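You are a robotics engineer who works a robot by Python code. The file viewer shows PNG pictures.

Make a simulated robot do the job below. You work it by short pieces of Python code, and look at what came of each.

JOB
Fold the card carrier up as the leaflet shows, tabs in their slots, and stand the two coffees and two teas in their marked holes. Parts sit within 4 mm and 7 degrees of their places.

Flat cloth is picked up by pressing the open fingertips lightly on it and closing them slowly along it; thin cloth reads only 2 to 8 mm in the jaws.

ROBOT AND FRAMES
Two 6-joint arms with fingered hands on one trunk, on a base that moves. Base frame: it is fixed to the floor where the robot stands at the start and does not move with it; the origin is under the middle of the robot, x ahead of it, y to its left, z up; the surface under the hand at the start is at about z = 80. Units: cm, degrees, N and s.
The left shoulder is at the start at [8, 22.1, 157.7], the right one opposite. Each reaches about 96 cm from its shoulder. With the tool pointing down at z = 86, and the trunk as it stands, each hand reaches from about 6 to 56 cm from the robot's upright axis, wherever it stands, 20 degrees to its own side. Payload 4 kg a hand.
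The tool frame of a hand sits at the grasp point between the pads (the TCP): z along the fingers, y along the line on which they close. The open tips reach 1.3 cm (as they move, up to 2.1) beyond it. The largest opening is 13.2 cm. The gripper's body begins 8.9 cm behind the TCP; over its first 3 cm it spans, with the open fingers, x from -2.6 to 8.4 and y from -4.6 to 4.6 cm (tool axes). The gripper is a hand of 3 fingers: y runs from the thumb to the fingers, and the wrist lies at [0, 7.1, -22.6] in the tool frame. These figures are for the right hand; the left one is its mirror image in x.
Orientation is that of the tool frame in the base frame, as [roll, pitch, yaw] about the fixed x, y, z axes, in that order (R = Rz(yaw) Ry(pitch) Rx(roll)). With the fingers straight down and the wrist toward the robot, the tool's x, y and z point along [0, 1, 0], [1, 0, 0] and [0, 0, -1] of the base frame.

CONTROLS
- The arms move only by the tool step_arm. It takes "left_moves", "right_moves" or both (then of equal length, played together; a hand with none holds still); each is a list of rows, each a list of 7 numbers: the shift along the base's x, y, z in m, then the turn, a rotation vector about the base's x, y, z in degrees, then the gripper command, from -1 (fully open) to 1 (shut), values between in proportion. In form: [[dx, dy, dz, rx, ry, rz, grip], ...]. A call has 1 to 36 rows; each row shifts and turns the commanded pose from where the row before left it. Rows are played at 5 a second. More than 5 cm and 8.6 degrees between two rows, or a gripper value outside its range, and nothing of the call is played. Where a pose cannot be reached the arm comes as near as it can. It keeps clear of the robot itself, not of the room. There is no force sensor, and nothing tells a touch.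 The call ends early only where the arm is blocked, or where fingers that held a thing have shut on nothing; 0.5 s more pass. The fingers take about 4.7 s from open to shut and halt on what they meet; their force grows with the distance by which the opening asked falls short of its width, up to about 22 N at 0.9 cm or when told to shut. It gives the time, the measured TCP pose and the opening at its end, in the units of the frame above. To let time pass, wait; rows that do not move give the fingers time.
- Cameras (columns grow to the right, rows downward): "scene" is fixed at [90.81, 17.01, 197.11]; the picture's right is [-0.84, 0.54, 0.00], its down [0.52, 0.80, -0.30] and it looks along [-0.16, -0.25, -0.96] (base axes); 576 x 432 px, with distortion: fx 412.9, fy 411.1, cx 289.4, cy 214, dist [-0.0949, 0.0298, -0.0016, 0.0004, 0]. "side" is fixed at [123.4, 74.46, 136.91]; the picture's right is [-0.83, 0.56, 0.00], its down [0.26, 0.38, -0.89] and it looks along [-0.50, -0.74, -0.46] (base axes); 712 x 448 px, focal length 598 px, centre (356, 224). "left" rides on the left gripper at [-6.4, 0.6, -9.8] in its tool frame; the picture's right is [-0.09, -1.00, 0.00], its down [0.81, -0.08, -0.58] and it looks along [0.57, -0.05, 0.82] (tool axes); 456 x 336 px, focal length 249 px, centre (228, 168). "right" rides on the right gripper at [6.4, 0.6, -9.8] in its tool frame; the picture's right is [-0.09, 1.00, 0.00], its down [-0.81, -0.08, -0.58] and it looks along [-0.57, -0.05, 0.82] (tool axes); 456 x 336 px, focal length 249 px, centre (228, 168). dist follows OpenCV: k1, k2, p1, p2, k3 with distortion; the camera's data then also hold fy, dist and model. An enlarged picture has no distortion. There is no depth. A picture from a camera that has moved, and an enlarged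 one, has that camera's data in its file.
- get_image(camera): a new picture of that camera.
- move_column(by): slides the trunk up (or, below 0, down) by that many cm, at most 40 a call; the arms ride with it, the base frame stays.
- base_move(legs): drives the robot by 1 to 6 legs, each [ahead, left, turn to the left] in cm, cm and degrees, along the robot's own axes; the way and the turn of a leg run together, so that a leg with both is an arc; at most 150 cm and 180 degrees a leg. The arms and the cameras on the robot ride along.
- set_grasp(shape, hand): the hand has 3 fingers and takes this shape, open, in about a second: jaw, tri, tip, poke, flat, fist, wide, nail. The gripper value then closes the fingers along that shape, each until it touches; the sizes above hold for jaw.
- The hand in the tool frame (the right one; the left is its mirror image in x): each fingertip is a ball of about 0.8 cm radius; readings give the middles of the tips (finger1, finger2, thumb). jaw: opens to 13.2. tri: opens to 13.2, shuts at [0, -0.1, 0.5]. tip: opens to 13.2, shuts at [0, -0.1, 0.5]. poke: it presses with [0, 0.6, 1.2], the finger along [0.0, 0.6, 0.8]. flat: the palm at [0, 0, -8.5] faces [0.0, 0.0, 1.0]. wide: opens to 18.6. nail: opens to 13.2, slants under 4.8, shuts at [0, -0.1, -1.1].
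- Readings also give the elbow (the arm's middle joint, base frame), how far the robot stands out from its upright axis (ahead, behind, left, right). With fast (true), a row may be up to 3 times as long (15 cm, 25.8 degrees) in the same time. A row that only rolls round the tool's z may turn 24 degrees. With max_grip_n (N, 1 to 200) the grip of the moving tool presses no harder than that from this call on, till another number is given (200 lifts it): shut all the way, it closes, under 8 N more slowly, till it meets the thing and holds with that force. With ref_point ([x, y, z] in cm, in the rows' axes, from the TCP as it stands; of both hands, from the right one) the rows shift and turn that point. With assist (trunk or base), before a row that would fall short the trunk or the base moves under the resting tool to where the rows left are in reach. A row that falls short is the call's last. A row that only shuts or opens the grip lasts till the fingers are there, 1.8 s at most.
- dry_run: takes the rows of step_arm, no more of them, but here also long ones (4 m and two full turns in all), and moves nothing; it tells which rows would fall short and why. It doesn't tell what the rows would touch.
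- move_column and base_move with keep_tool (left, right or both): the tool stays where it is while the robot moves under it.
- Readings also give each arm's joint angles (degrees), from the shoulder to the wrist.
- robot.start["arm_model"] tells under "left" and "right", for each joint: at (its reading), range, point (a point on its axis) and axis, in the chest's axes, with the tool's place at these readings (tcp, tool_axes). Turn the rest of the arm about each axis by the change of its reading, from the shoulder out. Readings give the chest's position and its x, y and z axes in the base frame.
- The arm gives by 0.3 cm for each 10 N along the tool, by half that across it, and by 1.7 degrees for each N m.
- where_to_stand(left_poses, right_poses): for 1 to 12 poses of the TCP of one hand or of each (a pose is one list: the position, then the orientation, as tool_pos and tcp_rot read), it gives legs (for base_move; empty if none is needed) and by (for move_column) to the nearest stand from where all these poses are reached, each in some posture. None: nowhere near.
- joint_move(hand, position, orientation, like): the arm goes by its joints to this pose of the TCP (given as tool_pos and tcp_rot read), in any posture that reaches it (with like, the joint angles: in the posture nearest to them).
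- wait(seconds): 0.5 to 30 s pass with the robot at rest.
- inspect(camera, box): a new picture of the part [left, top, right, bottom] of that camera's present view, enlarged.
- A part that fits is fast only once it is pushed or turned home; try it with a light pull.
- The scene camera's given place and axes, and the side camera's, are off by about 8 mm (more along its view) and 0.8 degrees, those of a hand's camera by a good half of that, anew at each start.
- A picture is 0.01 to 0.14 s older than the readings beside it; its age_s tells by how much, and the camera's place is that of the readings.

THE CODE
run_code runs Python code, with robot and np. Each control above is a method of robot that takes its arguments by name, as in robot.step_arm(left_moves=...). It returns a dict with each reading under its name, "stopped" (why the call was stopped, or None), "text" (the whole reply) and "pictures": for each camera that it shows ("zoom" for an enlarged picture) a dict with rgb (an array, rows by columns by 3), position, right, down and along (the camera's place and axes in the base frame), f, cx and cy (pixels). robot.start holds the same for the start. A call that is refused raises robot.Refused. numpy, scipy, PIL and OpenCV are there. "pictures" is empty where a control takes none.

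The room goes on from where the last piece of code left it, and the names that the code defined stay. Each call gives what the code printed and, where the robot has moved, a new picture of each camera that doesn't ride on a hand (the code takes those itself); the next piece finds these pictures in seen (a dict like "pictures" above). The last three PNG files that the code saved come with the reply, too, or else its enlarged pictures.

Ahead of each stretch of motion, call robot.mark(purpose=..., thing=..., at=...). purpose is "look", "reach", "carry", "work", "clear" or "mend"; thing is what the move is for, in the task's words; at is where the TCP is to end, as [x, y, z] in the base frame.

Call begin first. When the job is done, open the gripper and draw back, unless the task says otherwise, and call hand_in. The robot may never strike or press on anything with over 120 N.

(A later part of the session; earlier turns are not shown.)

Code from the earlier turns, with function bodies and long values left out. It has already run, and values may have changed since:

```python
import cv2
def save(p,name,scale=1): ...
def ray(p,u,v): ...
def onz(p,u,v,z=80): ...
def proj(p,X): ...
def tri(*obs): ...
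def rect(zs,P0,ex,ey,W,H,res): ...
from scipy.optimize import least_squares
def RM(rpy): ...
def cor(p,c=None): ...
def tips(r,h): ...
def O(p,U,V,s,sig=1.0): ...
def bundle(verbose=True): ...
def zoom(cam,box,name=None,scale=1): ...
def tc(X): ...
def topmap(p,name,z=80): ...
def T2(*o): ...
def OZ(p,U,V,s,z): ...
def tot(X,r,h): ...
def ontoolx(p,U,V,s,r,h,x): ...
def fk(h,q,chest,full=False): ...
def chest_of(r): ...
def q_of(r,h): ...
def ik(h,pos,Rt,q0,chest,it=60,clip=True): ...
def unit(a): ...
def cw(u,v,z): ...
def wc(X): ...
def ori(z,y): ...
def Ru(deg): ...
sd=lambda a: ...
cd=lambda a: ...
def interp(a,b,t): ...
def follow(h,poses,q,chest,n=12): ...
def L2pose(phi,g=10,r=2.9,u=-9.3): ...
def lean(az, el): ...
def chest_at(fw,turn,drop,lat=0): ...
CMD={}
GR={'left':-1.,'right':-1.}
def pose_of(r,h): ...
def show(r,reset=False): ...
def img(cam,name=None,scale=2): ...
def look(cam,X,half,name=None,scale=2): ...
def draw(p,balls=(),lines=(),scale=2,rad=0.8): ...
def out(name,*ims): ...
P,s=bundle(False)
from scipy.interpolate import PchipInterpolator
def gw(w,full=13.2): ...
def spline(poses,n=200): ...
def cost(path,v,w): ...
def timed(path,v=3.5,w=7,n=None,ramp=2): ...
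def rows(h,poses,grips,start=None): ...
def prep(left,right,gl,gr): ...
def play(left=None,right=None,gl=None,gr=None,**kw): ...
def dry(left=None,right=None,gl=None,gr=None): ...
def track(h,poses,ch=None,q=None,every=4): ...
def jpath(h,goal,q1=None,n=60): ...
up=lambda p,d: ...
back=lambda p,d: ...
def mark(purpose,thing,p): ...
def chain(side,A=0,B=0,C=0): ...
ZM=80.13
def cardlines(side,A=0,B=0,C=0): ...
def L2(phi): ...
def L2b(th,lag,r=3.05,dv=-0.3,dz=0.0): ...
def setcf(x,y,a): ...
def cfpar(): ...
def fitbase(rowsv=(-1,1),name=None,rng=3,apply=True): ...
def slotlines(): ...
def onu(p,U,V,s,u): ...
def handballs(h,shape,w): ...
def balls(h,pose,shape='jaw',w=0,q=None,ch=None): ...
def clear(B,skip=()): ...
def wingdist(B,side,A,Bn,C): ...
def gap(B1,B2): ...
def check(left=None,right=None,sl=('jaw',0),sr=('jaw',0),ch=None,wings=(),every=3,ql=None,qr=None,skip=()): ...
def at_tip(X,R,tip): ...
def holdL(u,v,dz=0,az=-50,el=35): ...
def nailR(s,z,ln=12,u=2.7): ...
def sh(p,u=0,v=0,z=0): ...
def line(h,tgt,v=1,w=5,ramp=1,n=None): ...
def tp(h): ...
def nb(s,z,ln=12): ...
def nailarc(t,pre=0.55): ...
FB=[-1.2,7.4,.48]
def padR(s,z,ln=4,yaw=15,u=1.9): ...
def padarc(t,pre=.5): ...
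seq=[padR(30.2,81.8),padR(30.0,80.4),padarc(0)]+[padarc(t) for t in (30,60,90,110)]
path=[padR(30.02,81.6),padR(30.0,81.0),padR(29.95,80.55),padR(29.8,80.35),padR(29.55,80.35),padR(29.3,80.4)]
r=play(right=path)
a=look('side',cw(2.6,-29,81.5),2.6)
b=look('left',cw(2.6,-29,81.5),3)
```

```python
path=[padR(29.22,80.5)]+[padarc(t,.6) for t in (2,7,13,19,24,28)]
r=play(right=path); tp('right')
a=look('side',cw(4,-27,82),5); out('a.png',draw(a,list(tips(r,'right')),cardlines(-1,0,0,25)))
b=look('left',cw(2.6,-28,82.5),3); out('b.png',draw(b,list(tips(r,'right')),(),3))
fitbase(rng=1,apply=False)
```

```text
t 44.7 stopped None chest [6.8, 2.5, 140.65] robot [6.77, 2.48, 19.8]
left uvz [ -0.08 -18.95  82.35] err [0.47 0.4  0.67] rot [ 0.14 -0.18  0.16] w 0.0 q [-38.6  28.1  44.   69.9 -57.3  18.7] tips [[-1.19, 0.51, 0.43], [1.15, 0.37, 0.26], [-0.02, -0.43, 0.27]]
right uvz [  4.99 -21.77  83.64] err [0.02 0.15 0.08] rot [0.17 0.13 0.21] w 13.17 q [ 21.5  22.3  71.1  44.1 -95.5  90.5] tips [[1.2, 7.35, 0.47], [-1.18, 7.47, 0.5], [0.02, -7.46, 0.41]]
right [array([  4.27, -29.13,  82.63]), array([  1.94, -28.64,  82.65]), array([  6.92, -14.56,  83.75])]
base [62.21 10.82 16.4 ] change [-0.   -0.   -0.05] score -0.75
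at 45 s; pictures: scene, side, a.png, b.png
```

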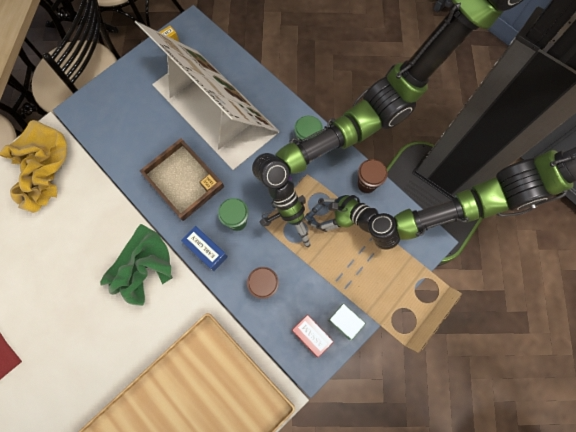

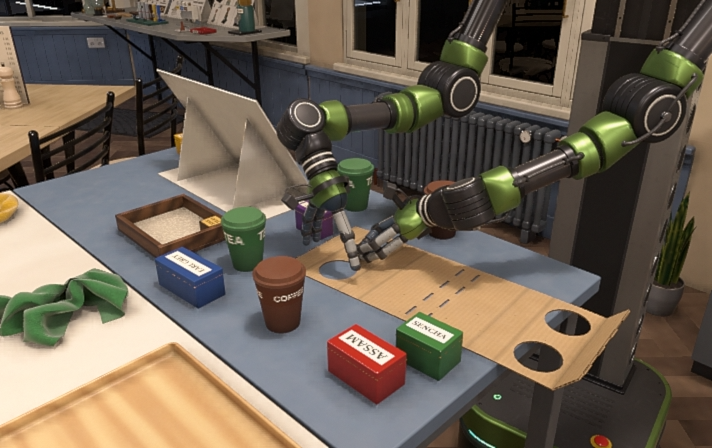

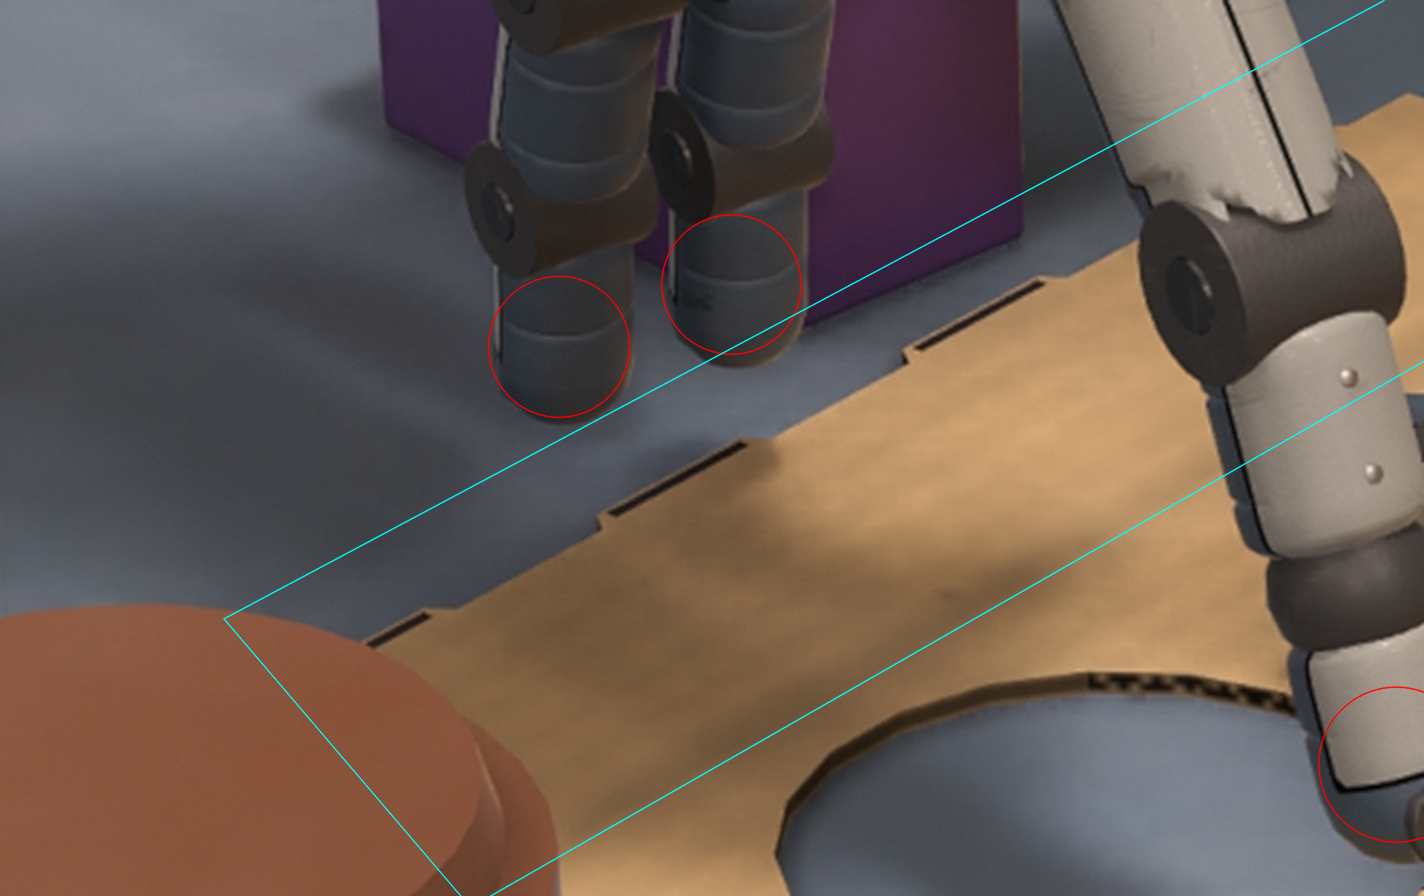

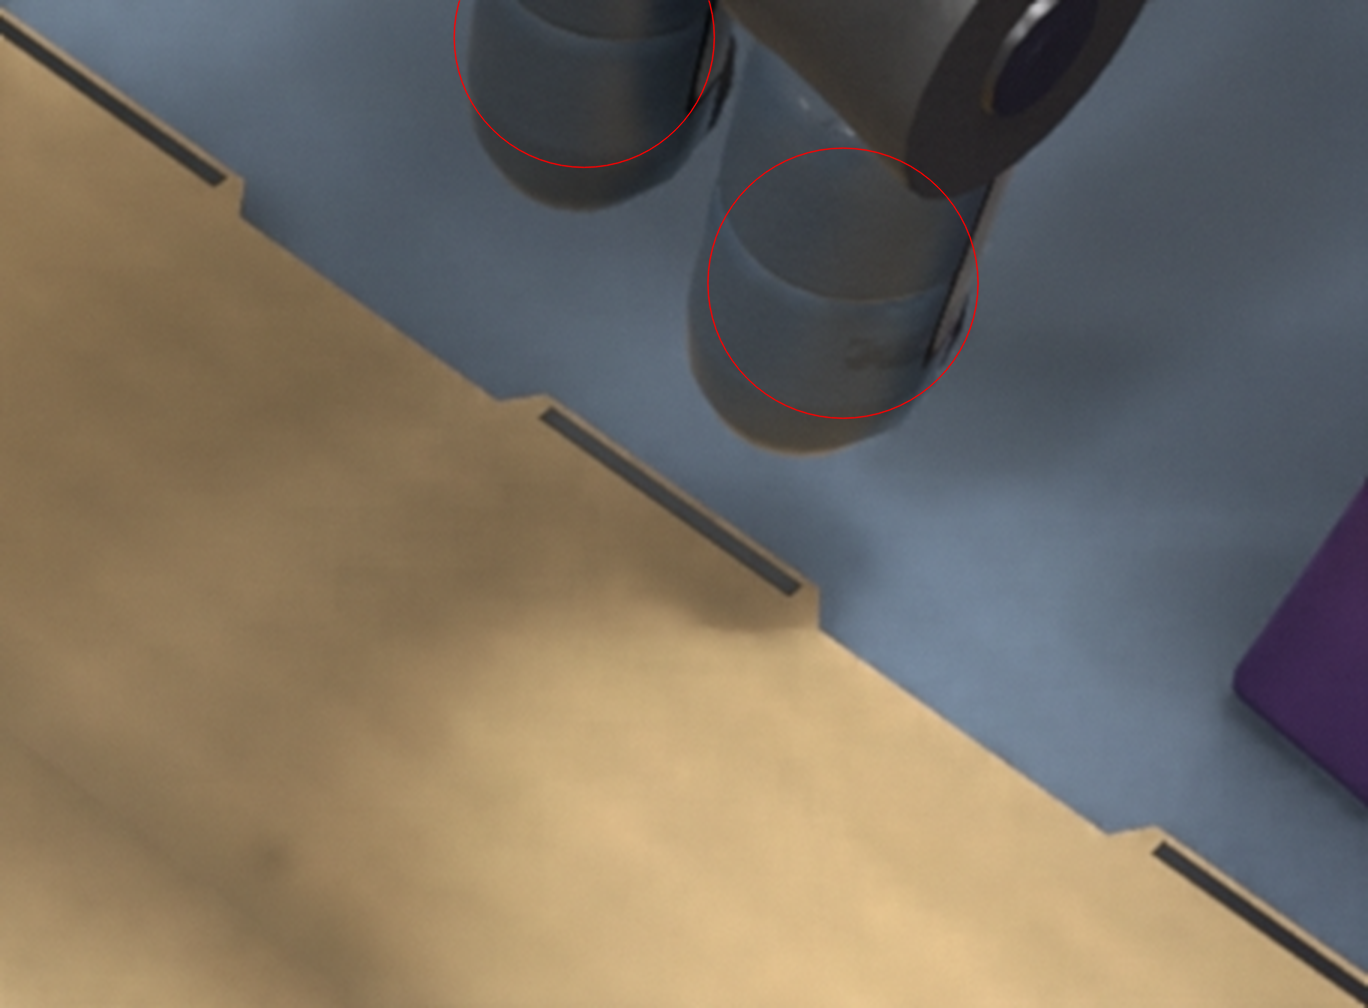

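```python
import time
a=look('side',cw(3,22,82),8); out('a.png',draw(a,(),cardlines(1,0,-2,49)))
def slant_t(w): return np.interp(w,[0,2.4,13.2],[37,30,-15])
def slant_f(w): return np.interp(w,[0,2.4,13.2],[52,46,-8])
def hand2d(p1,lam,w):
    """circles (s,h,r,kind) with the thumb ball at p1, hand leaning outward by lam"""
    B=handballs('left','jaw',w); idx=list(range(0,12))+list(range(24,40)); Y=B[idx][:,1:4]
    kind=[0]*len(Y); t0=B[24,1:3]; f0=B[0,1:3]; ex=[]
    a=slant_t(w); ax=np.array([sd(a),cd(a)]); bk=np.array([-cd(a),sd(a)])
    for al in (.62,.3,0): ex.append([*(t0+ax*al+bk*.78),.1]); kind.append(1)
    Y=np.vstack([Y,ex]); d=Y[:,:2]-t0
    yv=np.array([cd(lam),-sd(lam)]); zv=np.array([-sd(lam),-cd(lam)])
    ang=np.radians(np.r_[np.full(12,-lam-slant_f(w)),np.full(len(Y)-12,-lam+a)])
    return np.array(p1)+d[:,:1]*yv+d[:,1:2]*zv,Y[:,2],np.array(kind),ang
def simulate(path,model,q0,mu=(1.,.3),sub=12):
    q=np.array(q0,float); qp=q.copy(); Ls=np.array([4.7,9,4.67]); K=400.; log=[]; ft=None; prev=None; mx=np.where(q>5,107.,0)
    def geom(q):
        an=np.radians(np.cumsum(q)); T=np.c_[np.cos(an),np.sin(an)]; J=np.vstack([[10.6,0],[10.6,0]+np.cumsum(T*Ls[:,None],0)]); return J,T,an
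    def moment(q):
        if model=='E': M=np.clip(q-qp,-58,58); return M,q-M
        if model=='P': m=np.maximum(mx,q); return (q-.46*m),qp
        Mf=np.clip((q-qp)*20,-49,49); return (Mf+q)*.37,q-Mf/20
    if model=='F': qp=q+np.minimum(q,49)/20
    path=np.array(path); tt=np.linspace(0,len(path)-1,(len(path)-1)*sub+1); PI=np.stack([np.interp(tt,np.arange(len(path)),path[:,k]) for k in range(4)],1)
    for it,row in enumerate(PI):
        Cn,Rr,kind,ang=hand2d(row[:2],row[2],row[3]); MU=np.array(mu)[kind]
        if prev is None: prev=(Cn,ang,*geom(q)); ft=np.zeros(len(Rr))
        def F(q,full=False):
            J,T,an=geom(q); d=Cn[:,None]-J[None,:3]; t=np.clip((d*T).sum(2),0,Ls); e=d-t[...,None]*T; ds=np.linalg.norm(e,axis=2); k=ds.argmin(1); i=np.arange(len(k))
            n=-e[i,k]/ds[i,k][:,None]; fn=K*np.maximum(Rr+.13-ds[i,k],0); tg=np.c_[-n[:,1],n[:,0]]; X=J[k]+t[i,k][:,None]*T[k]
            Xp=prev[2][k]+t[i,k][:,None]*prev[3][k]
            sl=((Cn-prev[0]-(X-Xp))*tg).sum(1)+Rr*(ang-prev[1])+.13*(an-prev[4])[k]
            f2=np.clip(ft+K*.5*sl,-MU*fn,MU*fn); Fv=fn[:,None]*n+f2[:,None]*tg
            X=np.vstack([X-.13*n,J[1:]]); fl=np.maximum(np.array([0,-.4,0])-J[1:,1],0)*K; Fv=np.vstack([Fv,np.c_[np.zeros(3),fl]]); kk=np.r_[k,0,1,2]
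            Mx=np.array([(((X[:,0]-J[j,0])*Fv[:,1]-(X[:,1]-J[j,1])*Fv[:,0])*(kk>=j)).sum() for j in range(3)])
            if full: return f2,fn,k,t[i,k]
            return Mx-moment(q)[0]-1.0*(q-ql)
        ql=q.copy(); q=least_squares(F,q+(q-log[-2][0] if len(log)>1 else 0),method='lm',max_nfev=80).x
        ft,fn,k,t=F(q,True); qp=moment(q)[1]; mx=np.maximum(mx,q); prev=(Cn,ang,*geom(q))
        log.append((q.copy(),[(int(j),int(k[j]),round(float(t[j]),1),round(float(fn[j]*.4),1),round(float(ft[j]/fn[j]),2)) for j in np.nonzero(fn>.05)[0]]))
    return log[::sub]
def simpic(path,logs,every=3):
    ims=[]
    for i in list(range(0,len(path)-1,every))+[len(path)-1]:
        im=np.full((250,380,3),255,np.uint8); f=lambda p:(int((p[0]+5)*8),int(215-p[1]*8)); cv2.line(im,f((-5,0)),f((10.6,0)),(0,0,0),2); cv2.circle(im,f((1.6,0)),2,(255,0,255),-1)
        Cn,Rr,_,_=hand2d(path[i][:2],path[i][2],path[i][3])
        for c_,r_ in zip(Cn,Rr): cv2.circle(im,f(c_),max(1,int(r_*8)),(150,150,150),1)
        for lg,col in zip(logs,[(255,0,0),(0,160,0),(0,0,255)]*3): cv2.polylines(im,[np.array([f(p) for p in chain(1,*lg[i][0])])],False,col,1,cv2.LINE_AA)
        cv2.putText(im,str(i),(3,14),0,.5,(0,0,0)); ims.append(im)
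    ims+=[ims[0]*0+255]*(-len(ims)%4)
    return np.vstack([np.hstack(ims[i:i+4]) for i in range(0,len(ims),4)])
def p1_of(A,B,C,r,off=.95):
    c=chain(1,A,B,C); f=A+B+C; return c[2]+r*np.array([cd(f),sd(f)])+off*np.array([sd(f),-cd(f)])
def p2_of(A,d,off=.9): return np.array([10.6,0])+d*np.array([cd(A),sd(A)])+off*np.array([sd(A),-cd(A)])
def two(A,B,C,r,d,off=.9):
    a=p1_of(A,B,C,r); b=p2_of(A,d,off); e=b-a; return [*a,np.degrees(np.arctan2(-e[1],e[0])),np.linalg.norm(e)-1.7]
key=[[*p1_of(0,-2,49,4.6,1.6),28,13.2],[*p1_of(0,-2,49,4.6,1.05),28,13.2],[*p1_of(10,6,52,4.35,1.2),32,13.2],[*p1_of(20,15,55,4.0,1.2),38,13.2],[*p1_of(32,30,59,3.4,1.1),45,13.2],[*p1_of(41,47,64,2.9),49,13.2],
 two(46,62,70,2.6,4.3,1.5),two(55,70,75,2.4,4.2),two(70,78,82,2.2,4.1),two(85,83,88,2.1,4.0),two(90,90,90,2.0,4.0)]
key=np.array(key); print(key)
path=PchipInterpolator(np.arange(len(key)),key)(np.linspace(0,len(key)-1,(len(key)-1)*3+1))
t0=time.time(); logs=[simulate(path,m,(0,-2,49)) for m in 'EPF']; print(time.time()-t0)
for lg,m in zip(logs,'EPF'):
    for i in range(0,len(path),3): print(m,i,lg[i][0].round(0),lg[i][1])
out('b.png',simpic(path,logs))
```

```text
[[28.6   1.96 28.   13.2 ]
 [28.2   2.33 28.   13.2 ]
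 [26.62  6.88 32.   13.2 ]
 [23.59 10.77 38.   13.2 ]
 [18.   13.92 45.   13.2 ]
 [12.35 14.28 49.   13.2 ]
 [ 8.52 12.98 60.64 10.84]
 [ 5.55 11.29 45.61 10.01]
 [ 2.43  8.11 23.67  9.67]
 [ 0.78  4.75  4.34  9.4 ]
 [ 0.65  2.7  -6.83  9.23]]
6.951968669891357
E 0 [ 0. -2. 49.] []
E 3 [ 0. -2. 49.] []
E 6 [10.  6. 52.] [(28, 2, 4.1, 0.3, -0.3)]
E 9 [ 0. -2. 49.] []
E 12 [ 0. -2. 49.] []
E 15 [ -0.   6. 147.] [(0, 2, 3.0, 7.8, -1.0)]
E 18 [  0.  -2. 104.] []
E 21 [  0.  -2. 104.] []
E 24 [  0.  -2. 104.] []
E 27 [  0.  -2. 104.] []
E 30 [  0.  -2. 104.] []
P 0 [ 0. -1. 49.] []
P 3 [ 0. -0. 49.] []
P 6 [ 9.  7. 51.] [(28, 2, 4.1, 0.1, -0.3)]
P 9 [20. 16. 52.] [(28, 2, 4.1, 0.3, -0.3)]
P 12 [13. 11. 49.] []
P 15 [16. 12. 49.] []
P 18 [ 39. -10. 207.] [(6, 1, 4.1, 27.4, 1.0), (7, 1, 5.1, 67.7, 1.0), (8, 1, 5.1, 67.7, 1.0), (9, 1, 6.6, 152.3, -1.0)]
P 21 [  54. -224.   19.] [(0, 0, 4.1, 19.8, -0.26)]
P 24 [  68. -234.   14.] [(0, 0, 4.0, 25.0, 0.46)]
P 27 [  83. -245.    9.] [(0, 0, 3.9, 30.6, 0.87), (1, 0, 4.6, 0.3, 1.0)]
P 30 [  88. -250.    6.] [(0, 0, 3.9, 26.5, 1.0), (1, 0, 4.6, 5.5, 0.93)]
F 0 [ 0. -2. 49.] []
F 3 [ 0. -2. 49.] []
F 6 [15.  0. 50.] [(28, 2, 3.9, 0.6, -0.3)]
F 9 [24. 12. 50.] [(28, 2, 3.8, 1.0, 0.07)]
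F 12 [34. 30. 50.] [(12, 2, 3.0, 1.5, 0.09)]
F 15 [45. 49. 49.] [(12, 2, 2.0, 1.3, -0.29)]
F 18 [17. 54. 59.] [(0, 1, 0.5, 34.6, 0.42), (1, 1, 0.9, 135.9, -0.16), (2, 1, 1.3, 92.4, -0.36), (3, 1, 1.7, 7.1, -1.0), (4, 1, 1.7, 7.1, -1.0)]
F 21 [ 12. 139.  49.] [(0, 1, 2.3, 5.5, -0.9)]
F 24 [ 25. 140.  49.] [(0, 1, 2.4, 6.9, -0.89)]
F 27 [ 38. 141.  42.] [(0, 1, 2.5, 9.8, -0.92)]
F 30 [ 41. 140.  36.] [(0, 1, 2.6, 9.5, -0.95)]
at 45 s; pictures: a.png, b.png
```

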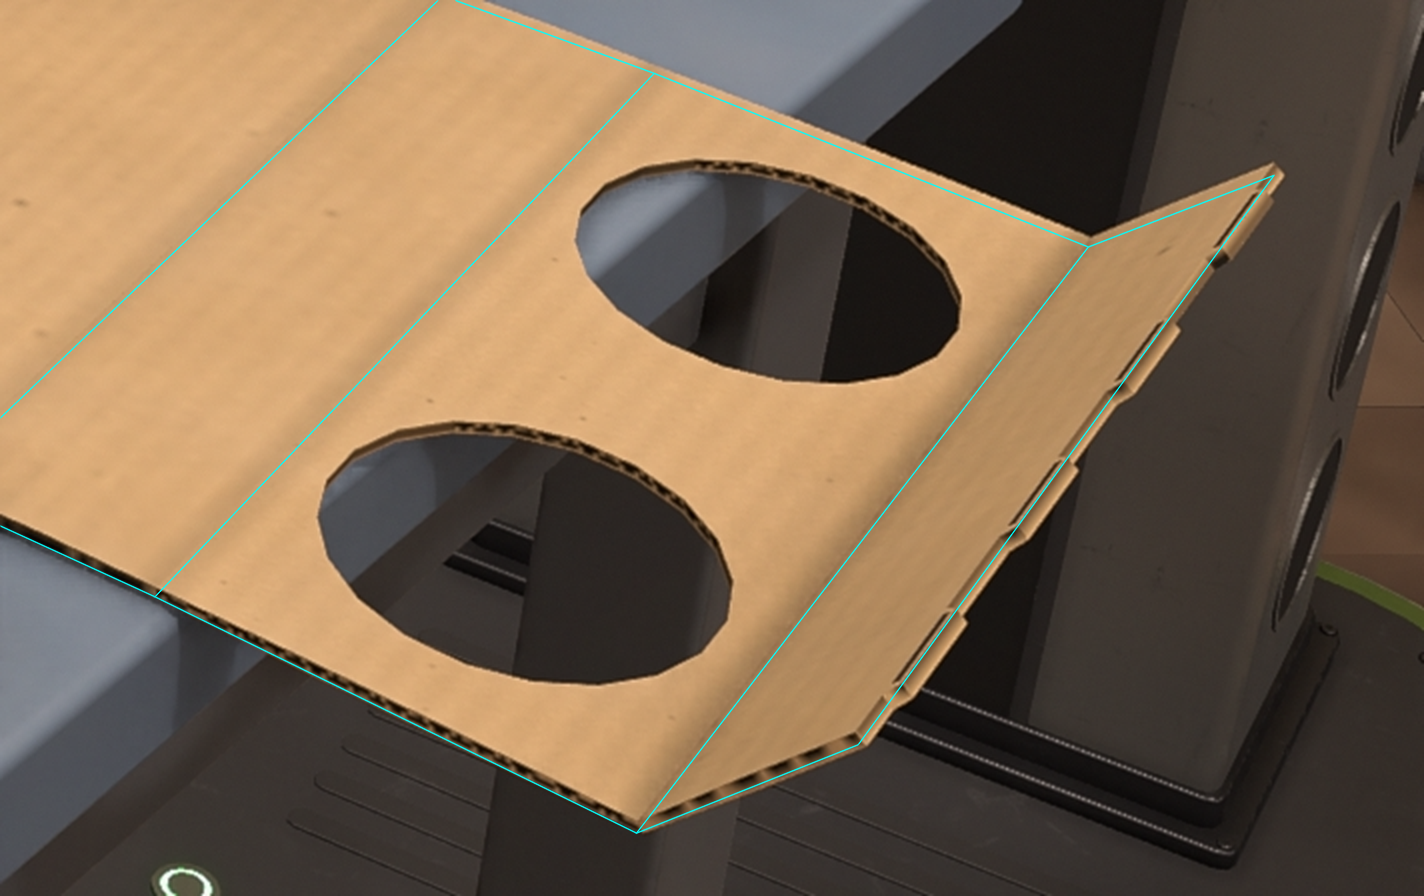

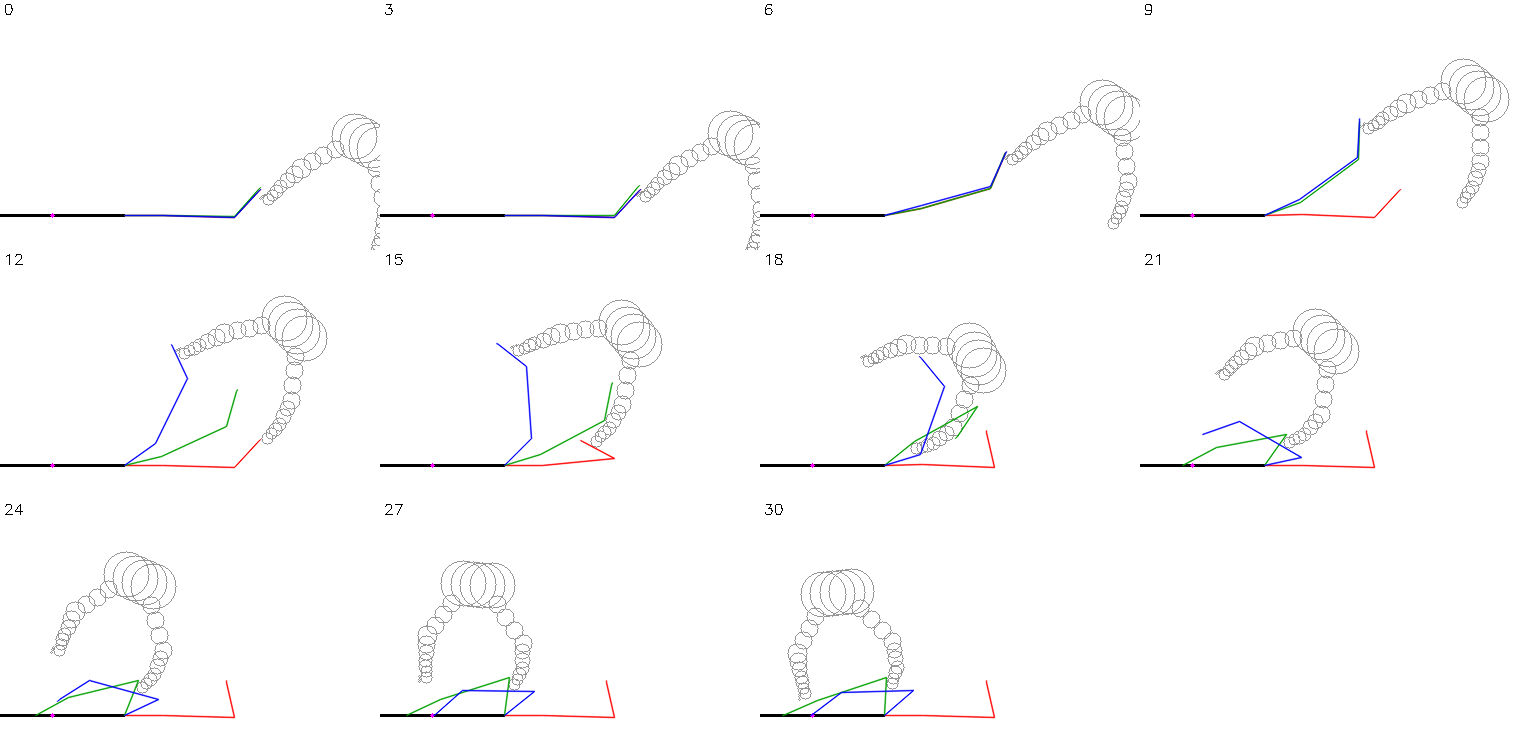

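```python
def handv(p):  # p (N,4) -> circles (N,M,2), radii, kind, angles
    w=p[:,3]; lam=p[:,2]; y=w/2+.8; t=np.clip(w/13.2,0,1); I=lambda a,b,c:np.interp(y,[.8,2,7.4],[a,b,c]); S=np.sin(np.pi*t); o=np.ones_like(y)
    F0=np.c_[y,.48*o];F1=np.c_[I(2.6,3.6,7.2)+.5*S,I(-.9,-1.05,-1.8)];F2=np.c_[I(4.3,4.9,6.1)+.6*S,I(-3.9,-4.2,-5)]
    T0=np.c_[-y-.1,.38*o];T1=np.c_[-I(2.1,3.2,6.9)-.3*S,I(-1.5,-1.6,-1.7)];T2_=np.c_[-I(4,4.8,5.7)-.6*S,I(-4.1,-4.3,-5)]
    a=slant_t(w); ax=np.c_[sd(a),cd(a)]; bk=np.c_[-cd(a),sd(a)]
    Y=np.stack([T0,T0+.62*ax+.74*bk,T0+.2*ax+.76*bk,(T0+T1)/2,T1,(T1+T2_)/2,F0,F0*.75+F1*.25,(F0+F1)/2,F0*.25+F1*.75,F1,F1*.7+F2*.3],1)-T0[:,None]
    Rr=np.array([.8,.1,.1,.8,.85,1.,.75,.75,.76,.78,.8,.85]); kind=np.array([0,1,1]+[0]*9)
    yv=np.c_[cd(lam),-sd(lam)]; zv=np.c_[-sd(lam),-cd(lam)]
    ang=np.radians(np.stack([-lam+a]*6+[-lam-slant_f(w)]*6,1))
    return p[:,None,:2]+Y[...,:1]*yv[:,None]+Y[...,1:]*zv[:,None],Rr,kind,ang
def simv(PI,mod,mu,q0,mx0=(0,0,107),iters=7):
    """PI (N,S,4); mod (N,) 0=E 1=P 2=F ; mu (N,2)"""
    N,S,_=PI.shape; q=np.tile(np.array(q0,float),(N,1)) if np.ndim(q0)==1 else np.array(q0,float); Ls=np.array([4.7,9,4.67]); K=150.; mx=np.tile(np.array(mx0,float),(N,1)); m=mod[:,None]
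    qp=np.where(m==2,q+np.minimum(q,49)/8,q); Q=np.zeros((N,S,3)); RT=np.zeros((N,S,5)); ii=np.arange(N)[:,None]
    def geom(q):
        an=np.radians(np.cumsum(q,1)); T=np.stack([np.cos(an),np.sin(an)],2); J=np.concatenate([np.zeros((N,1,2)),np.cumsum(T*Ls[:,None],1)],1)+[10.6,0]; return J,T,an
    def mom(q):
        ME=np.clip(q-qp,-58,58); Mf=np.clip((q-qp)*8,-49,49)
        M=np.where(m==0,ME,np.where(m==1,q-.46*np.maximum(mx,q),(Mf+q)*.37)); return M,np.where(m==0,q-ME,q-Mf/8),np.where(m==2,np.where(np.abs(Mf)<49,3.3,1.5),1.)
    dq=0
    for s in range(S):
        Cn,Rr,kind,ang=handv(PI[:,s]); MU=mu[:,kind]; jj=np.arange(len(Rr))[None]
        if s==0: prev=(Cn,ang,*geom(q)); ft=np.zeros((N,len(Rr)))
        ql=q.copy(); q=q+dq*.8
        for it in range(iters+1):
            J,T,an=geom(q); d=Cn[:,:,None]-J[:,None,:3]; t=np.clip((d*T[:,None]).sum(3),0,Ls); e=d-t[...,None]*T[:,None]; ds=np.sqrt((e*e).sum(3)); k=ds.argmin(2)
            dk=ds[ii,jj,k]; tk=t[ii,jj,k]; n=-e[ii,jj,k]/dk[...,None]; pen=Rr+.13-dk; fn=K*np.maximum(pen,0); tg=np.stack([-n[...,1],n[...,0]],2); X=J[ii,k]+tk[...,None]*T[ii,k]
            Xp=prev[2][ii,k]+tk[...,None]*prev[3][ii,k]
            tr=ft+K*.5*(((Cn-prev[0]-(X-Xp))*tg).sum(2)+Rr*(ang-prev[1])+.13*(an-prev[4])[ii,k]); f2=np.clip(tr,-MU*fn,MU*fn)
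            rel=(X-.13*n)[:,:,None]-J[:,None,:3]; act=k[...,None]>=np.arange(3)
            Jn=(rel[...,0]*n[...,1:2]-rel[...,1]*n[...,0:1])*act; Jt=(rel[...,0]*tg[...,1:2]-rel[...,1]*tg[...,0:1])*act
            pf=np.array([0,-.4,0])-J[:,1:,1]; Jf=(J[:,1:,None,0]-J[:,None,:3,0])*(np.arange(3)[:,None]>=np.arange(3)); ff=K*np.maximum(pf,0)-np.array([.11,.11,.055])*.7
            M,qpn,kt=mom(q)
            if it==iters: break
            res=(Jn*fn[...,None]+Jt*f2[...,None]).sum(1)+(Jf*ff[...,None]).sum(1)-M-.5*(q-ql)
            kn=K*(pen>0); ktg=K*.5*(pen>0)*np.minimum(1,(MU*fn+1e-9)/(np.abs(tr)+1e-9))
            H=np.radians(np.einsum('nmi,nm,nmj->nij',Jn,kn,Jn)+np.einsum('nmi,nm,nmj->nij',Jt,ktg,Jt)+np.einsum('nmi,nm,nmj->nij',Jt,kn*MU*np.sign(tr)*(np.abs(tr)>MU*fn),Jn)*.9+np.einsum('nmi,nm,nmj->nij',Jf,K*(pf>0),Jf))+(kt+.5)[:,:,None]*np.eye(3)
            st_=np.linalg.solve(H,res[...,None])[...,0]; q=q+st_*np.minimum(1,(.7 if it<4 else .25)/(np.abs(st_).max(1,keepdims=True)+1e-9))
        ft=f2; qp=qpn; mx=np.maximum(mx,q); prev=(Cn,ang,J,T,an); dq=q-ql; Q[:,s]=q
        j=pen[:,:3].argmax(1); i1=np.arange(N)
        RT[:,s]=np.c_[((Cn[i1,j]-J[:,2])*T[:,2]).sum(1),pen[i1,j],fn[:,:6].sum(1)*.4,fn[:,6:].sum(1)*.4,f2[:,:6].sum(1)/(fn[:,:6].sum(1)+1e-6)]
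    return Q,RT
def dense(key,n): 
    key=np.array(key,float); return PchipInterpolator(np.arange(len(key)),key)(np.linspace(0,len(key)-1,(len(key)-1)*n+1))
ENS=[(m,mu) for m in (0,1,2) for mu in ((.6,.2),(1.1,.6))]
def trial(key,q0=(0,-1,49),n=40,pic=True,**kw):
    PI=dense(key,n); Q,RT=simv(np.tile(PI,(len(ENS),1,1)),np.array([e[0] for e in ENS]),np.array([e[1] for e in ENS]),q0,**kw)
    for i in range(0,len(PI),n): print(i//n,PI[i].round(1),' | '.join('%3d %3d %3d r%.1f f%.0f/%.0f'%(*Q[e,i],RT[e,i,0],RT[e,i,2],RT[e,i,3]) for e in range(len(ENS))))
    if pic: out('b.png',simpic(PI[::n],[[(x,) for x in Q[e,::n]] for e in (0,2,4,1,3,5)],1))
    return Q,RT
key=[[*p1_of(0,-2,49,4.4,1.6),28,13.2],[*p1_of(0,-2,49,4.4,1.05),28,13.2],[*p1_of(7,5,54,4.15,1.15),30,13.2],[*p1_of(15,16,59,3.8,1.15),35,13.2],[*p1_of(25,30,65,3.3,1.05),42,13.2],[*p1_of(34,44,70,2.9),47,13.2],
 [*p1_of(42,58,74,2.7),50,13.2],two(50,72,78,2.6,3.9),two(68,79,83,2.5,3.9),two(85,83,88,2.4,3.8),two(90,90,90,2.3,3.8)]
t0=time.time(); Q,RT=trial(key); print(time.time()-t0)
```

```text
0 [28.5  1.8 28.  13.2]   0  -1  48 r4.2 f0/0 |   0  -1  48 r4.2 f0/0 |   0  -1  49 r4.1 f0/0 |   0  -1  49 r4.1 f0/0 |   0  -1  48 r4.1 f0/0 |   0  -1  48 r4.1 f0/0
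1 [28.1  2.2 28.  13.2]   0  -2  48 r4.2 f0/0 |   0  -2  48 r4.2 f0/0 |   0  -1  49 r4.1 f0/0 |   0  -1  49 r4.1 f0/0 |   0  -1  48 r4.1 f0/0 |   0  -1  48 r4.1 f0/0
2 [26.8  5.8 30.  13.2]   7   5  51 r3.7 f0/0 |   7   5  51 r3.7 f0/0 |   7   6  50 r3.7 f0/0 |   6   6  51 r3.7 f0/0 |   8   4  50 r3.6 f1/0 |   8   4  51 r3.7 f1/0
3 [24.   9.7 35.  13.2]  17  14  56 r3.7 f1/0 |  17  14  56 r3.7 f1/0 |  16  16  54 r3.6 f1/0 |  15  17  54 r3.7 f1/0 |  20  12  51 r3.3 f1/0 |  15  18  53 r3.6 f2/0
4 [19.3 12.7 42.  13.2]  28  27  60 r2.9 f1/0 |  28  27  61 r3.0 f1/0 |  27  30  57 r3.5 f1/0 |  26  30  57 r3.6 f1/0 |  28  30  52 r3.2 f2/0 |  24  34  53 r3.6 f2/0
5 [14.4 13.8 47.  13.2]  36  43  65 r2.5 f3/0 |  35  43  65 r2.5 f3/0 |  33  48  59 r2.4 f2/0 |  33  48  59 r2.5 f2/0 |  34  50  51 r2.2 f2/0 |  30  52  52 r2.6 f2/0
6 [ 9.9 13.2 50.  13.2]  43  60  65 r2.2 f3/0 |  43  60  65 r2.2 f3/0 |  41  63  59 r2.1 f2/0 |  41  63  59 r2.2 f2/0 |  42  65  51 r1.9 f2/0 |  38  67  52 r2.3 f2/0
7 [ 6.1 11.2 48.9 10. ]  49  77  64 r2.1 f3/2 |  49  77  65 r2.1 f3/2 |  49  77  62 r1.9 f3/1 |  49  77  64 r2.0 f3/2 |  49  80  52 r1.7 f3/2 |  48  79  56 r2.0 f6/7
8 [ 2.5  8.  24.2  9.7]  66  84  69 r2.0 f4/4 |  66  84  70 r2.1 f4/4 |  66  85  68 r1.9 f4/4 |  66  84  69 r2.0 f4/4 |  66  88  55 r1.7 f6/7 |  65  87  60 r2.0 f8/10
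9 [0.7 4.5 3.8 9.4]  83  88  75 r2.0 f5/6 |  83  88  75 r2.0 f5/6 |  83  89  73 r1.9 f5/6 |  83  88  74 r2.0 f5/6 |  81  93  58 r1.6 f9/12 |  81  90  69 r2.0 f9/12
10 [ 0.6  2.4 -7.4  9.2]  87  93  80 r2.3 f6/8 |  87  93  79 r2.3 f7/8 |  87  93  80 r2.3 f7/7 |  87  93  79 r2.2 f8/8 |  86  97  65 r2.1 f20/19 |  86  94  76 r2.2 f11/12
1.2253947257995605
at 45 s; pictures: b.png
```

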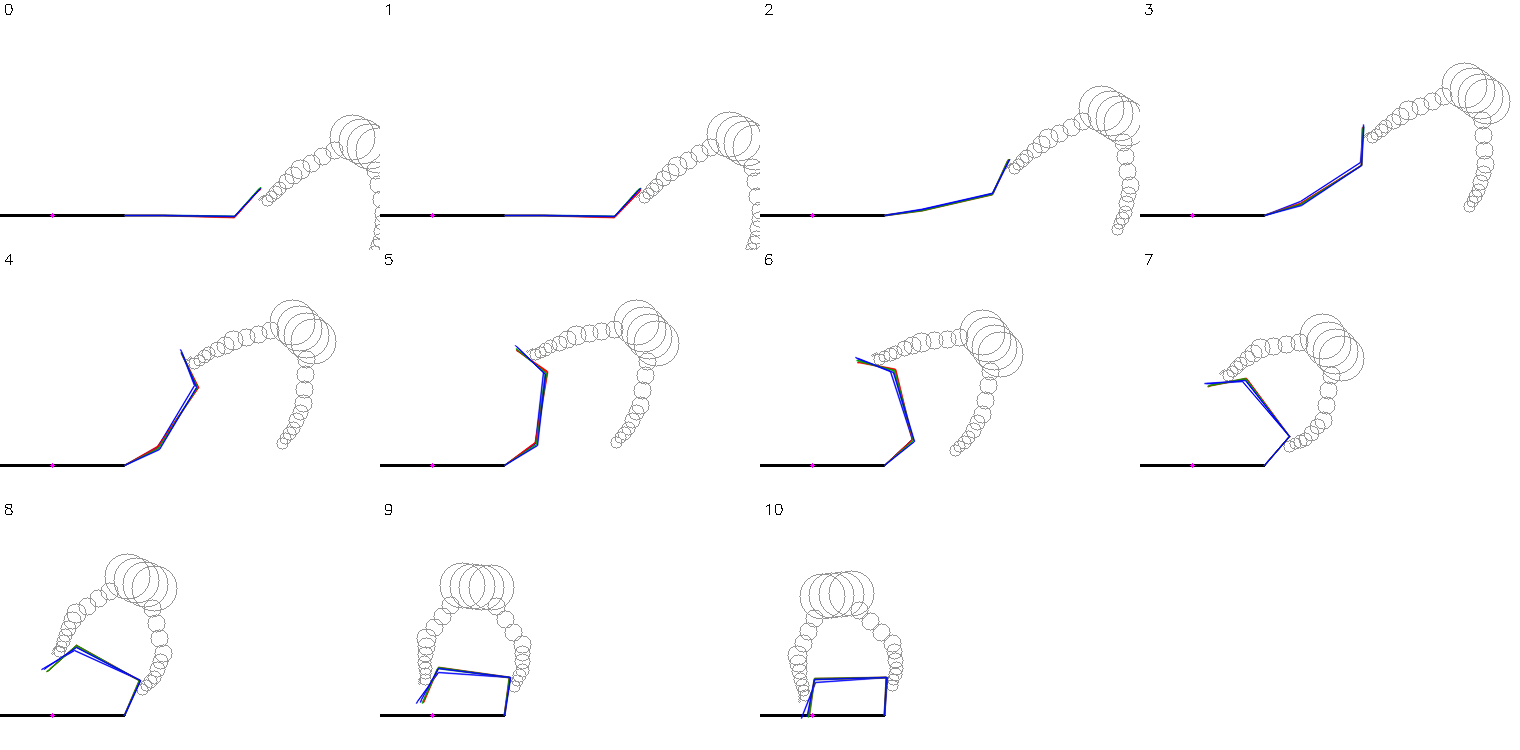

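```python
def rollpose(side,k,kap=15,u=2.6):
    s,h,lam,w=k
    R=Ru(-side*lam)@ori([sd(kap),0,-cd(kap)],[0,side,0])
    return at_tip(cw(u,side*s,ZM+h),R,[0,-(w/2+.9),.38])
def holdR(u,v,dz=0,az=50,el=35):
    R=ori(lean(az,el),[sd(az),-cd(az),0]); return at_tip(cw(u,v,80.26+.8+dz),R,[-1.2,.5,.43])
keyL=[[*p1_of(0,-2,49,4.7,1.9),28,13.2],[*p1_of(0,-2,49,4.7,1.05),28,13.2],[*p1_of(7,5,54,4.4,1.15),30,13.2],[*p1_of(15,16,59,4.05,1.15),35,13.2],[*p1_of(25,30,65,3.55,1.05),42,13.2],[*p1_of(34,44,70,3.2),47,13.2],
 [*p1_of(42,58,74,3.0),50,13.2],two(50,72,78,2.9,3.9),two(68,79,83,2.8,3.9),two(85,83,88,2.7,3.8),two(90,90,90,2.6,3.8)]
Q,RT=trial(keyL,pic=False)
kaps=[20,20,20,20,20,18,16,14,12,10,10]
seq=[rollpose(1,k,kp) for k,kp in zip(keyL,kaps)]
check(seq,[holdR(2,-6)],sl=('jaw',[k[3] for k in keyL]),every=1,ql=[20,30,40,40,-80,60],qr=[10,20,60,60,-60,20])
c0=CMD['left']
pl=timed(spline([c0,sh(c0,-1,1,2.5),(cw(-4,0,89),interp(c0,seq[0],.3)[1]),(cw(0,24,92),interp(c0,seq[0],.8)[1]),sh(seq[0],0,1.5,5.5),sh(seq[0],0,1.2,1.2),seq[0]]),v=3.8,w=7)
c1=CMD['right']; hR=holdR(2,-6,0.9)
pr=timed(spline([c1,sh(c1,0,1,2.5),(cw(3,-10,88),interp(c1,hR,.7)[1]),hR]),n=len(pl)-4); pr=[c1]*4+pr
wl=[min(13.2,max(0,(i-2)*.56)) for i in range(len(pl))]; wr=[max(0,13.2-i*.56) for i in range(len(pl))]
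check(pl,pr,sl=('jaw',wl),sr=('jaw',wr),wings=[(1,0,-1,49)],every=2); dry(pl,pr)
```

```text
0 [28.9  1.8 28.  13.2]   0  -1  48 r4.5 f0/0 |   0  -1  48 r4.5 f0/0 |   0  -1  49 r4.4 f0/0 |   0  -1  49 r4.4 f0/0 |   0  -1  48 r4.4 f0/0 |   0  -1  48 r4.4 f0/0
1 [28.3  2.4 28.  13.2]   0  -2  48 r4.5 f0/0 |   0  -2  48 r4.5 f0/0 |   0  -1  49 r4.4 f0/0 |   0  -1  49 r4.4 f0/0 |   0  -1  48 r4.4 f0/0 |   0  -1  48 r4.4 f0/0
2 [26.9  6.  30.  13.2]   7   5  51 r4.0 f0/0 |   7   5  52 r4.0 f0/0 |   7   6  50 r3.9 f0/0 |   6   6  51 r4.0 f0/0 |   8   4  51 r3.9 f1/0 |   8   4  51 r3.9 f1/0
3 [24.   9.9 35.  13.2]  17  14  56 r3.9 f1/0 |  17  14  56 r4.0 f1/0 |  16  16  54 r3.8 f1/0 |  15  17  55 r3.9 f1/0 |  20  12  52 r3.6 f1/0 |  14  18  53 r3.9 f2/0
4 [19.2 13.  42.  13.2]  28  27  61 r3.2 f1/0 |  28  27  61 r3.2 f1/0 |  27  30  57 r3.8 f1/0 |  26  30  58 r3.9 f1/0 |  28  31  52 r3.5 f2/0 |  23  35  53 r3.9 f2/0
5 [14.2 13.9 47.  13.2]  36  43  66 r2.7 f2/0 |  36  43  66 r2.8 f2/0 |  34  47  59 r2.7 f2/0 |  33  48  60 r2.8 f2/0 |  34  50  52 r2.4 f2/0 |  30  53  52 r2.8 f2/0
6 [ 9.6 13.3 50.  13.2]  43  59  66 r2.4 f3/0 |  43  59  67 r2.4 f3/0 |  42  63  60 r2.3 f2/0 |  41  63  60 r2.4 f2/0 |  41  66  51 r2.1 f2/0 |  38  68  52 r2.5 f2/0
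7 [ 5.8 11.1 47.5 10.1]  49  77  65 r2.3 f3/2 |  49  77  66 r2.4 f3/2 |  49  78  63 r2.2 f3/1 |  49  77  65 r2.3 f3/1 |  49  81  53 r2.0 f3/3 |  48  80  57 r2.3 f6/7
8 [ 2.3  7.7 22.7  9.8]  66  84  70 r2.3 f4/4 |  66  84  71 r2.3 f4/4 |  66  85  69 r2.2 f4/3 |  66  84  71 r2.3 f4/3 |  65  89  57 r1.9 f6/7 |  65  87  64 r2.2 f8/9
9 [0.6 4.2 2.3 9.5]  83  88  76 r2.2 f5/6 |  83  88  76 r2.3 f5/6 |  83  89  74 r2.1 f5/6 |  83  88  76 r2.2 f5/6 |  81  93  61 r1.9 f9/12 |  82  90  72 r2.3 f8/10
10 [ 0.6  2.1 -8.9  9.3]  87  93  82 r2.6 f6/7 |  87  93  81 r2.5 f6/7 |  87  92  82 r2.6 f6/7 |  87  93  81 r2.5 f6/7 |  87  94  78 r2.5 f10/11 |  87  94  79 r2.5 f10/11
0 l [ 2.5 35.7 78.8] q[ 23  21  52  68 -94  53] e0.0 sencha 19.4 low 73.7 | r [ 1.8 -5.4 82.3] q[  17   10   71   60 -103    7] e0.0 cofN 5.3 low 80.2 |  gap 31.8
1 l [ 2.5 35.1 79.3] q[ 22  20  55  69 -94  55] e0.0 sencha 18.9 low 74.3 | r [ 1.8 -5.4 82.3] q[  17   10   71   60 -103    7] e0.0 cofN 5.3 low 80.2 |  gap 31.2
2 l [ 2.5 33.6 82.7] q[ 21  18  64  71 -96  61] e0.0 sencha 17.8 low 77.4 | r [ 1.8 -5.4 82.3] q[  17   10   71   60 -103    7] e0.0 cofN 5.3 low 80.2 |  gap 30.1
3 l [ 2.5 30.4 86. ] q[ 19  16  70  77 -96  68] e0.0 sencha 16.1 low 80.3 | r [ 1.8 -5.4 82.3] q[  17   10   71   60 -103    7] e0.0 cofN 5.3 low 80.2 |  gap 28.0
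4 l [ 2.5 25.  88.3] q[ 15  13  73  84 -92  72] e0.0 sencha 14.3 low 81.9 | r [ 1.8 -5.4 82.3] q[  17   10   71   60 -103    7] e0.0 cofN 5.3 low 80.2 |  gap 24.5
5 l [ 2.5 19.5 88.8] q[  9  13  72  89 -89  73] e0.0 sencha 13.2 low 82.0 | r [ 1.8 -5.4 82.3] q[  17   10   71   60 -103    7] e0.0 cofN 5.3 low 80.2 |  gap 20.4
6 l [ 2.5 14.7 87.9] q[  4  14  68  92 -85  71] e0.0 sencha 11.5 low 80.9 | r [ 1.8 -5.4 82.3] q[  17   10   71   60 -103    7] e0.0 cofN 5.3 low 80.2 |  gap 16.3
7 l [ 2.5 10.1 87.1] q[ -2  14  67  90 -80  73] e0.0 sencha 9.1 low 81.5 | r [ 1.8 -5.4 82.3] q[  17   10   71   60 -103    7] e0.0 cofN 5.3 low 80.2 |  gap 12.0
8 l [ 2.5  7.8 86. ] q[-12  15  78  62 -74  89] e0.0 sencha 8.9 low 82.3 | r [ 1.8 -5.4 82.3] q[  17   10   71   60 -103    7] e0.0 cofN 5.3 low 80.2 |  gap 7.2
9 l [ 2.5  6.3 84.4] q[-22  19  76  38 -75 102] e0.0 sencha 8.8 low 82.7 | r [ 1.8 -5.4 82.3] q[  17   10   71   60 -103    7] e0.0 cofN 5.3 low 80.2 |  gap 4.1
10 l [ 2.5  6.1 83.5] q[-27  22  72  26 -75 107] e0.0 sencha 8.8 low 81.4 | r [ 1.8 -5.4 82.3] q[  17   10   71   60 -103    7] e0.0 cofN 5.3 low 80.2 |  gap 3.5
max dq 28
0 l [ -1.  -19.   82.8] q[-39  27  47  69 -58  21] e0.0 cofN 4.4 low 80.7 w1 13.6 | r [  5.  -21.9  83.6] q[ 21  23  70  44 -95  90] e0.0 rose 2.7 low 81.8 w1 24.5 |  gap 3.8
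2 l [ -2.6 -14.6  86.2] q[-36  17  68  64 -64  33] e0.0 cofN 4.6 low 84.1 w1 14.8 | r [  5.  -21.9  83.6] q[ 21  23  70  44 -95  90] e0.0 rose 2.9 low 81.8 w1 25.1 |  gap 5.9
4 l [-3.6 -7.6 87.8] q[-29   9  82  64 -70  42] e0.0 cofN 6.6 low 85.6 w1 13.5 | r [  5.  -21.6  84.5] q[ 21  23  72  44 -96  92] e0.0 rose 3.3 low 82.8 w1 25.4 |  gap 10.2
6 l [-4.  -0.4 88.9] q[-21   3  91  66 -76  49] e0.0 cofN 10.4 low 86.6 w1 9.3 | r [  4.8 -18.6  86.9] q[ 19  20  79  46 -98  92] e0.0 rose 6.2 low 85.1 w1 23.6 |  gap 13.6
8 l [-3.5  6.8 90.2] q[-12   1  96  68 -83  55] e0.0 sencha 14.3 low 87.6 w1 7.5 | r [  4.4 -16.4  87.5] q[ 18  16  84  50 -99  83] e0.0 rose 8.3 low 85.2 w1 22.1 |  gap 15.9
10 l [-2.1 13.9 91.2] q[ -2   2  97  70 -89  63] e0.0 sencha 14.0 low 88.3 w1 8.1 | r [  4.  -14.6  87.7] q[  19   13   87   54 -100   72] e0.0 rose 9.9 low 85.3 w1 21.1 |  gap 19.4
12 l [-0.6 21.  91.9] q[  7   6  95  71 -94  69] e0.0 sencha 16.8 low 88.7 w1 5.7 | r [  3.6 -12.8  87.9] q[  19   11   88   57 -102   60] e0.0 cofN 11.2 low 85.4 w1 20.1 |  gap 24.2
14 l [ 0.7 28.1 91.3] q[ 16  10  89  72 -99  72] e0.0 sencha 18.6 low 87.8 w1 5.5 | r [  3.2 -10.9  88. ] q[  19   10   88   60 -104   48] e0.0 cofN 10.5 low 85.6 w1 19.0 |  gap 29.8
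16 l [ 2.  34.5 88.1] q[  22   16   77   71 -100   69] e0.0 sencha 21.3 low 84.3 w1 6.0 | r [ 2.7 -8.7 87.4] q[  18    8   85   61 -105   35] e0.0 cofN 9.3 low 85.1 w1 17.2 |  gap 34.5
18 l [ 2.5 37.1 81.9] q[ 24  21  59  69 -97  58] e0.0 sencha 22.3 low 77.8 w1 3.7 | r [ 2.1 -6.5 84.7] q[  17    9   78   61 -104   18] e0.0 cofN 6.9 low 82.6 w1 14.8 |  gap 35.1
20 l [ 2.5 35.7 78.8] q[ 23  21  52  68 -94  53] e0.0 sencha 20.6 low 74.4 w1 2.5 | r [ 1.8 -5.4 83.2] q[  17   10   73   61 -104    9] e0.0 cofN 5.7 low 81.1 w1 13.9 |  gap 32.6
max dq 11
21 rows: every row is in reach
left fingertips at the last pose, as now bent (base frame): [[55.7, 46.9, 78.5], [53.6, 45.8, 77.9], [54.8, 45.7, 78.6]]
right fingertips at the last pose, as now bent (base frame): [[72.6, 4.3, 83.8], [72.1, 3.0, 81.9], [58.7, 9.5, 82.9]]
at 45 s; pictures: scene, side
```

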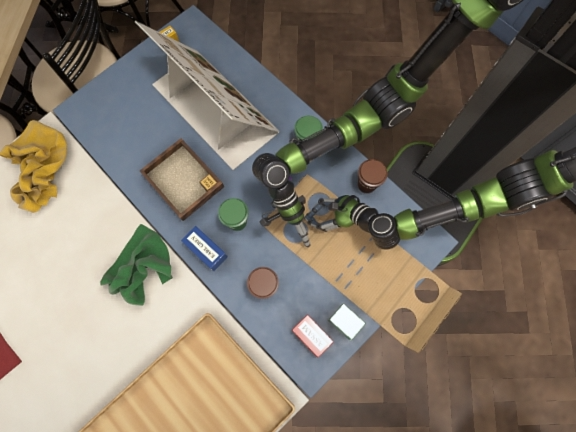

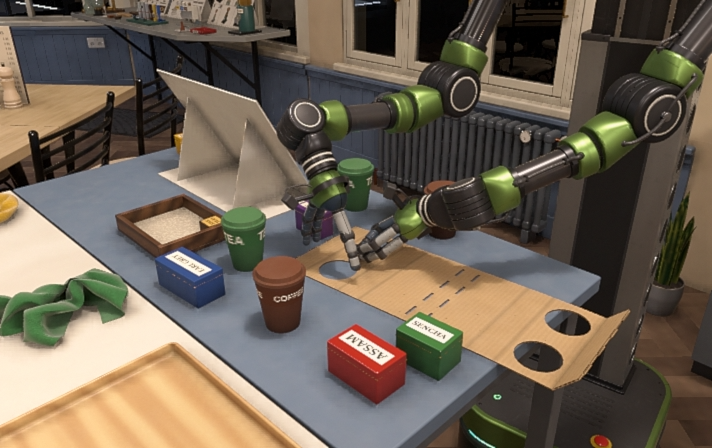

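```python
CMD['left']=sh(CMD['left'],.25,.3,-.05); c0=CMD['left']
pl=timed(spline([c0,sh(c0,-.1,.1,1.3),sh(c0,-1,1,3),(cw(-4,0,89),interp(c0,seq[0],.3)[1]),(cw(0,24,90),interp(c0,seq[0],.8)[1]),sh(seq[0],0,.8,5.),sh(seq[0],0,.6,1.2),seq[0]]),n=27)
hR=holdR(2,-6,-0.2)
pr=timed(spline([c1,sh(c1,0,1,2),(cw(3,-10,87),interp(c1,hR,.7)[1]),up(hR,1.6),up(hR,.6)]),n=21); pr=[c1]*4+pr+[up(hR,.25),hR]
mark('reach','card carrier, left side',seq[0])
r=play(pl,pr,gl=[1,1,1,-1],gr=1); tp('left'); tp('right'); fitbase(rng=1)
print(keyL[0])
a=look('side',cw(3,26,82),5); out('a.png',draw(a,tips(r,'left'),cardlines(1,0,-1,49)))
a=img('left'); out('b.png',draw(a,tips(r,'left'),cardlines(1,0,-1,49),3))
```

```text
t 51.1 stopped None chest [6.77, 2.55, 140.79] robot [6.77, 2.48, 19.8]
left uvz [ 2.34 35.73 78.63] err [-0.13  0.05 -0.12] rot [-0.06  0.37  0.05] w 13.08 q [ 23.1  20.4  54.1  68.4 -94.2  53.5] tips [[-1.16, 7.35, 0.55], [1.2, 7.41, 0.55], [-0.03, -7.45, 0.42]]
right uvz [ 1.82 -5.16 82.34] err [-0.02  0.26  0.25] rot [ 0.23 -0.34  0.38] w 0.0 q [  17.     9.1   72.    60.7 -103.1    6.9] tips [[1.22, 0.22, 0.44], [-1.19, 0.28, 0.34], [0.03, -0.51, 0.31]]
left [array([ 3.59, 42.16, 75.06]), array([ 1.37, 41.83, 74.33]), array([ 2.54, 28.98, 81.79])]
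right [array([ 2.66, -4.49, 83.09]), array([ 1.78, -5.65, 81.17]), array([ 1.6 , -4.63, 82.19])]
base [62.07 10.81 16.32] change [-0.15 -0.01 -0.13] score -0.96
[np.float64(28.88948176854203), np.float64(1.8274700431688455), 28, 13.2]
at 51 s; pictures: scene, side, a.png, b.png
```

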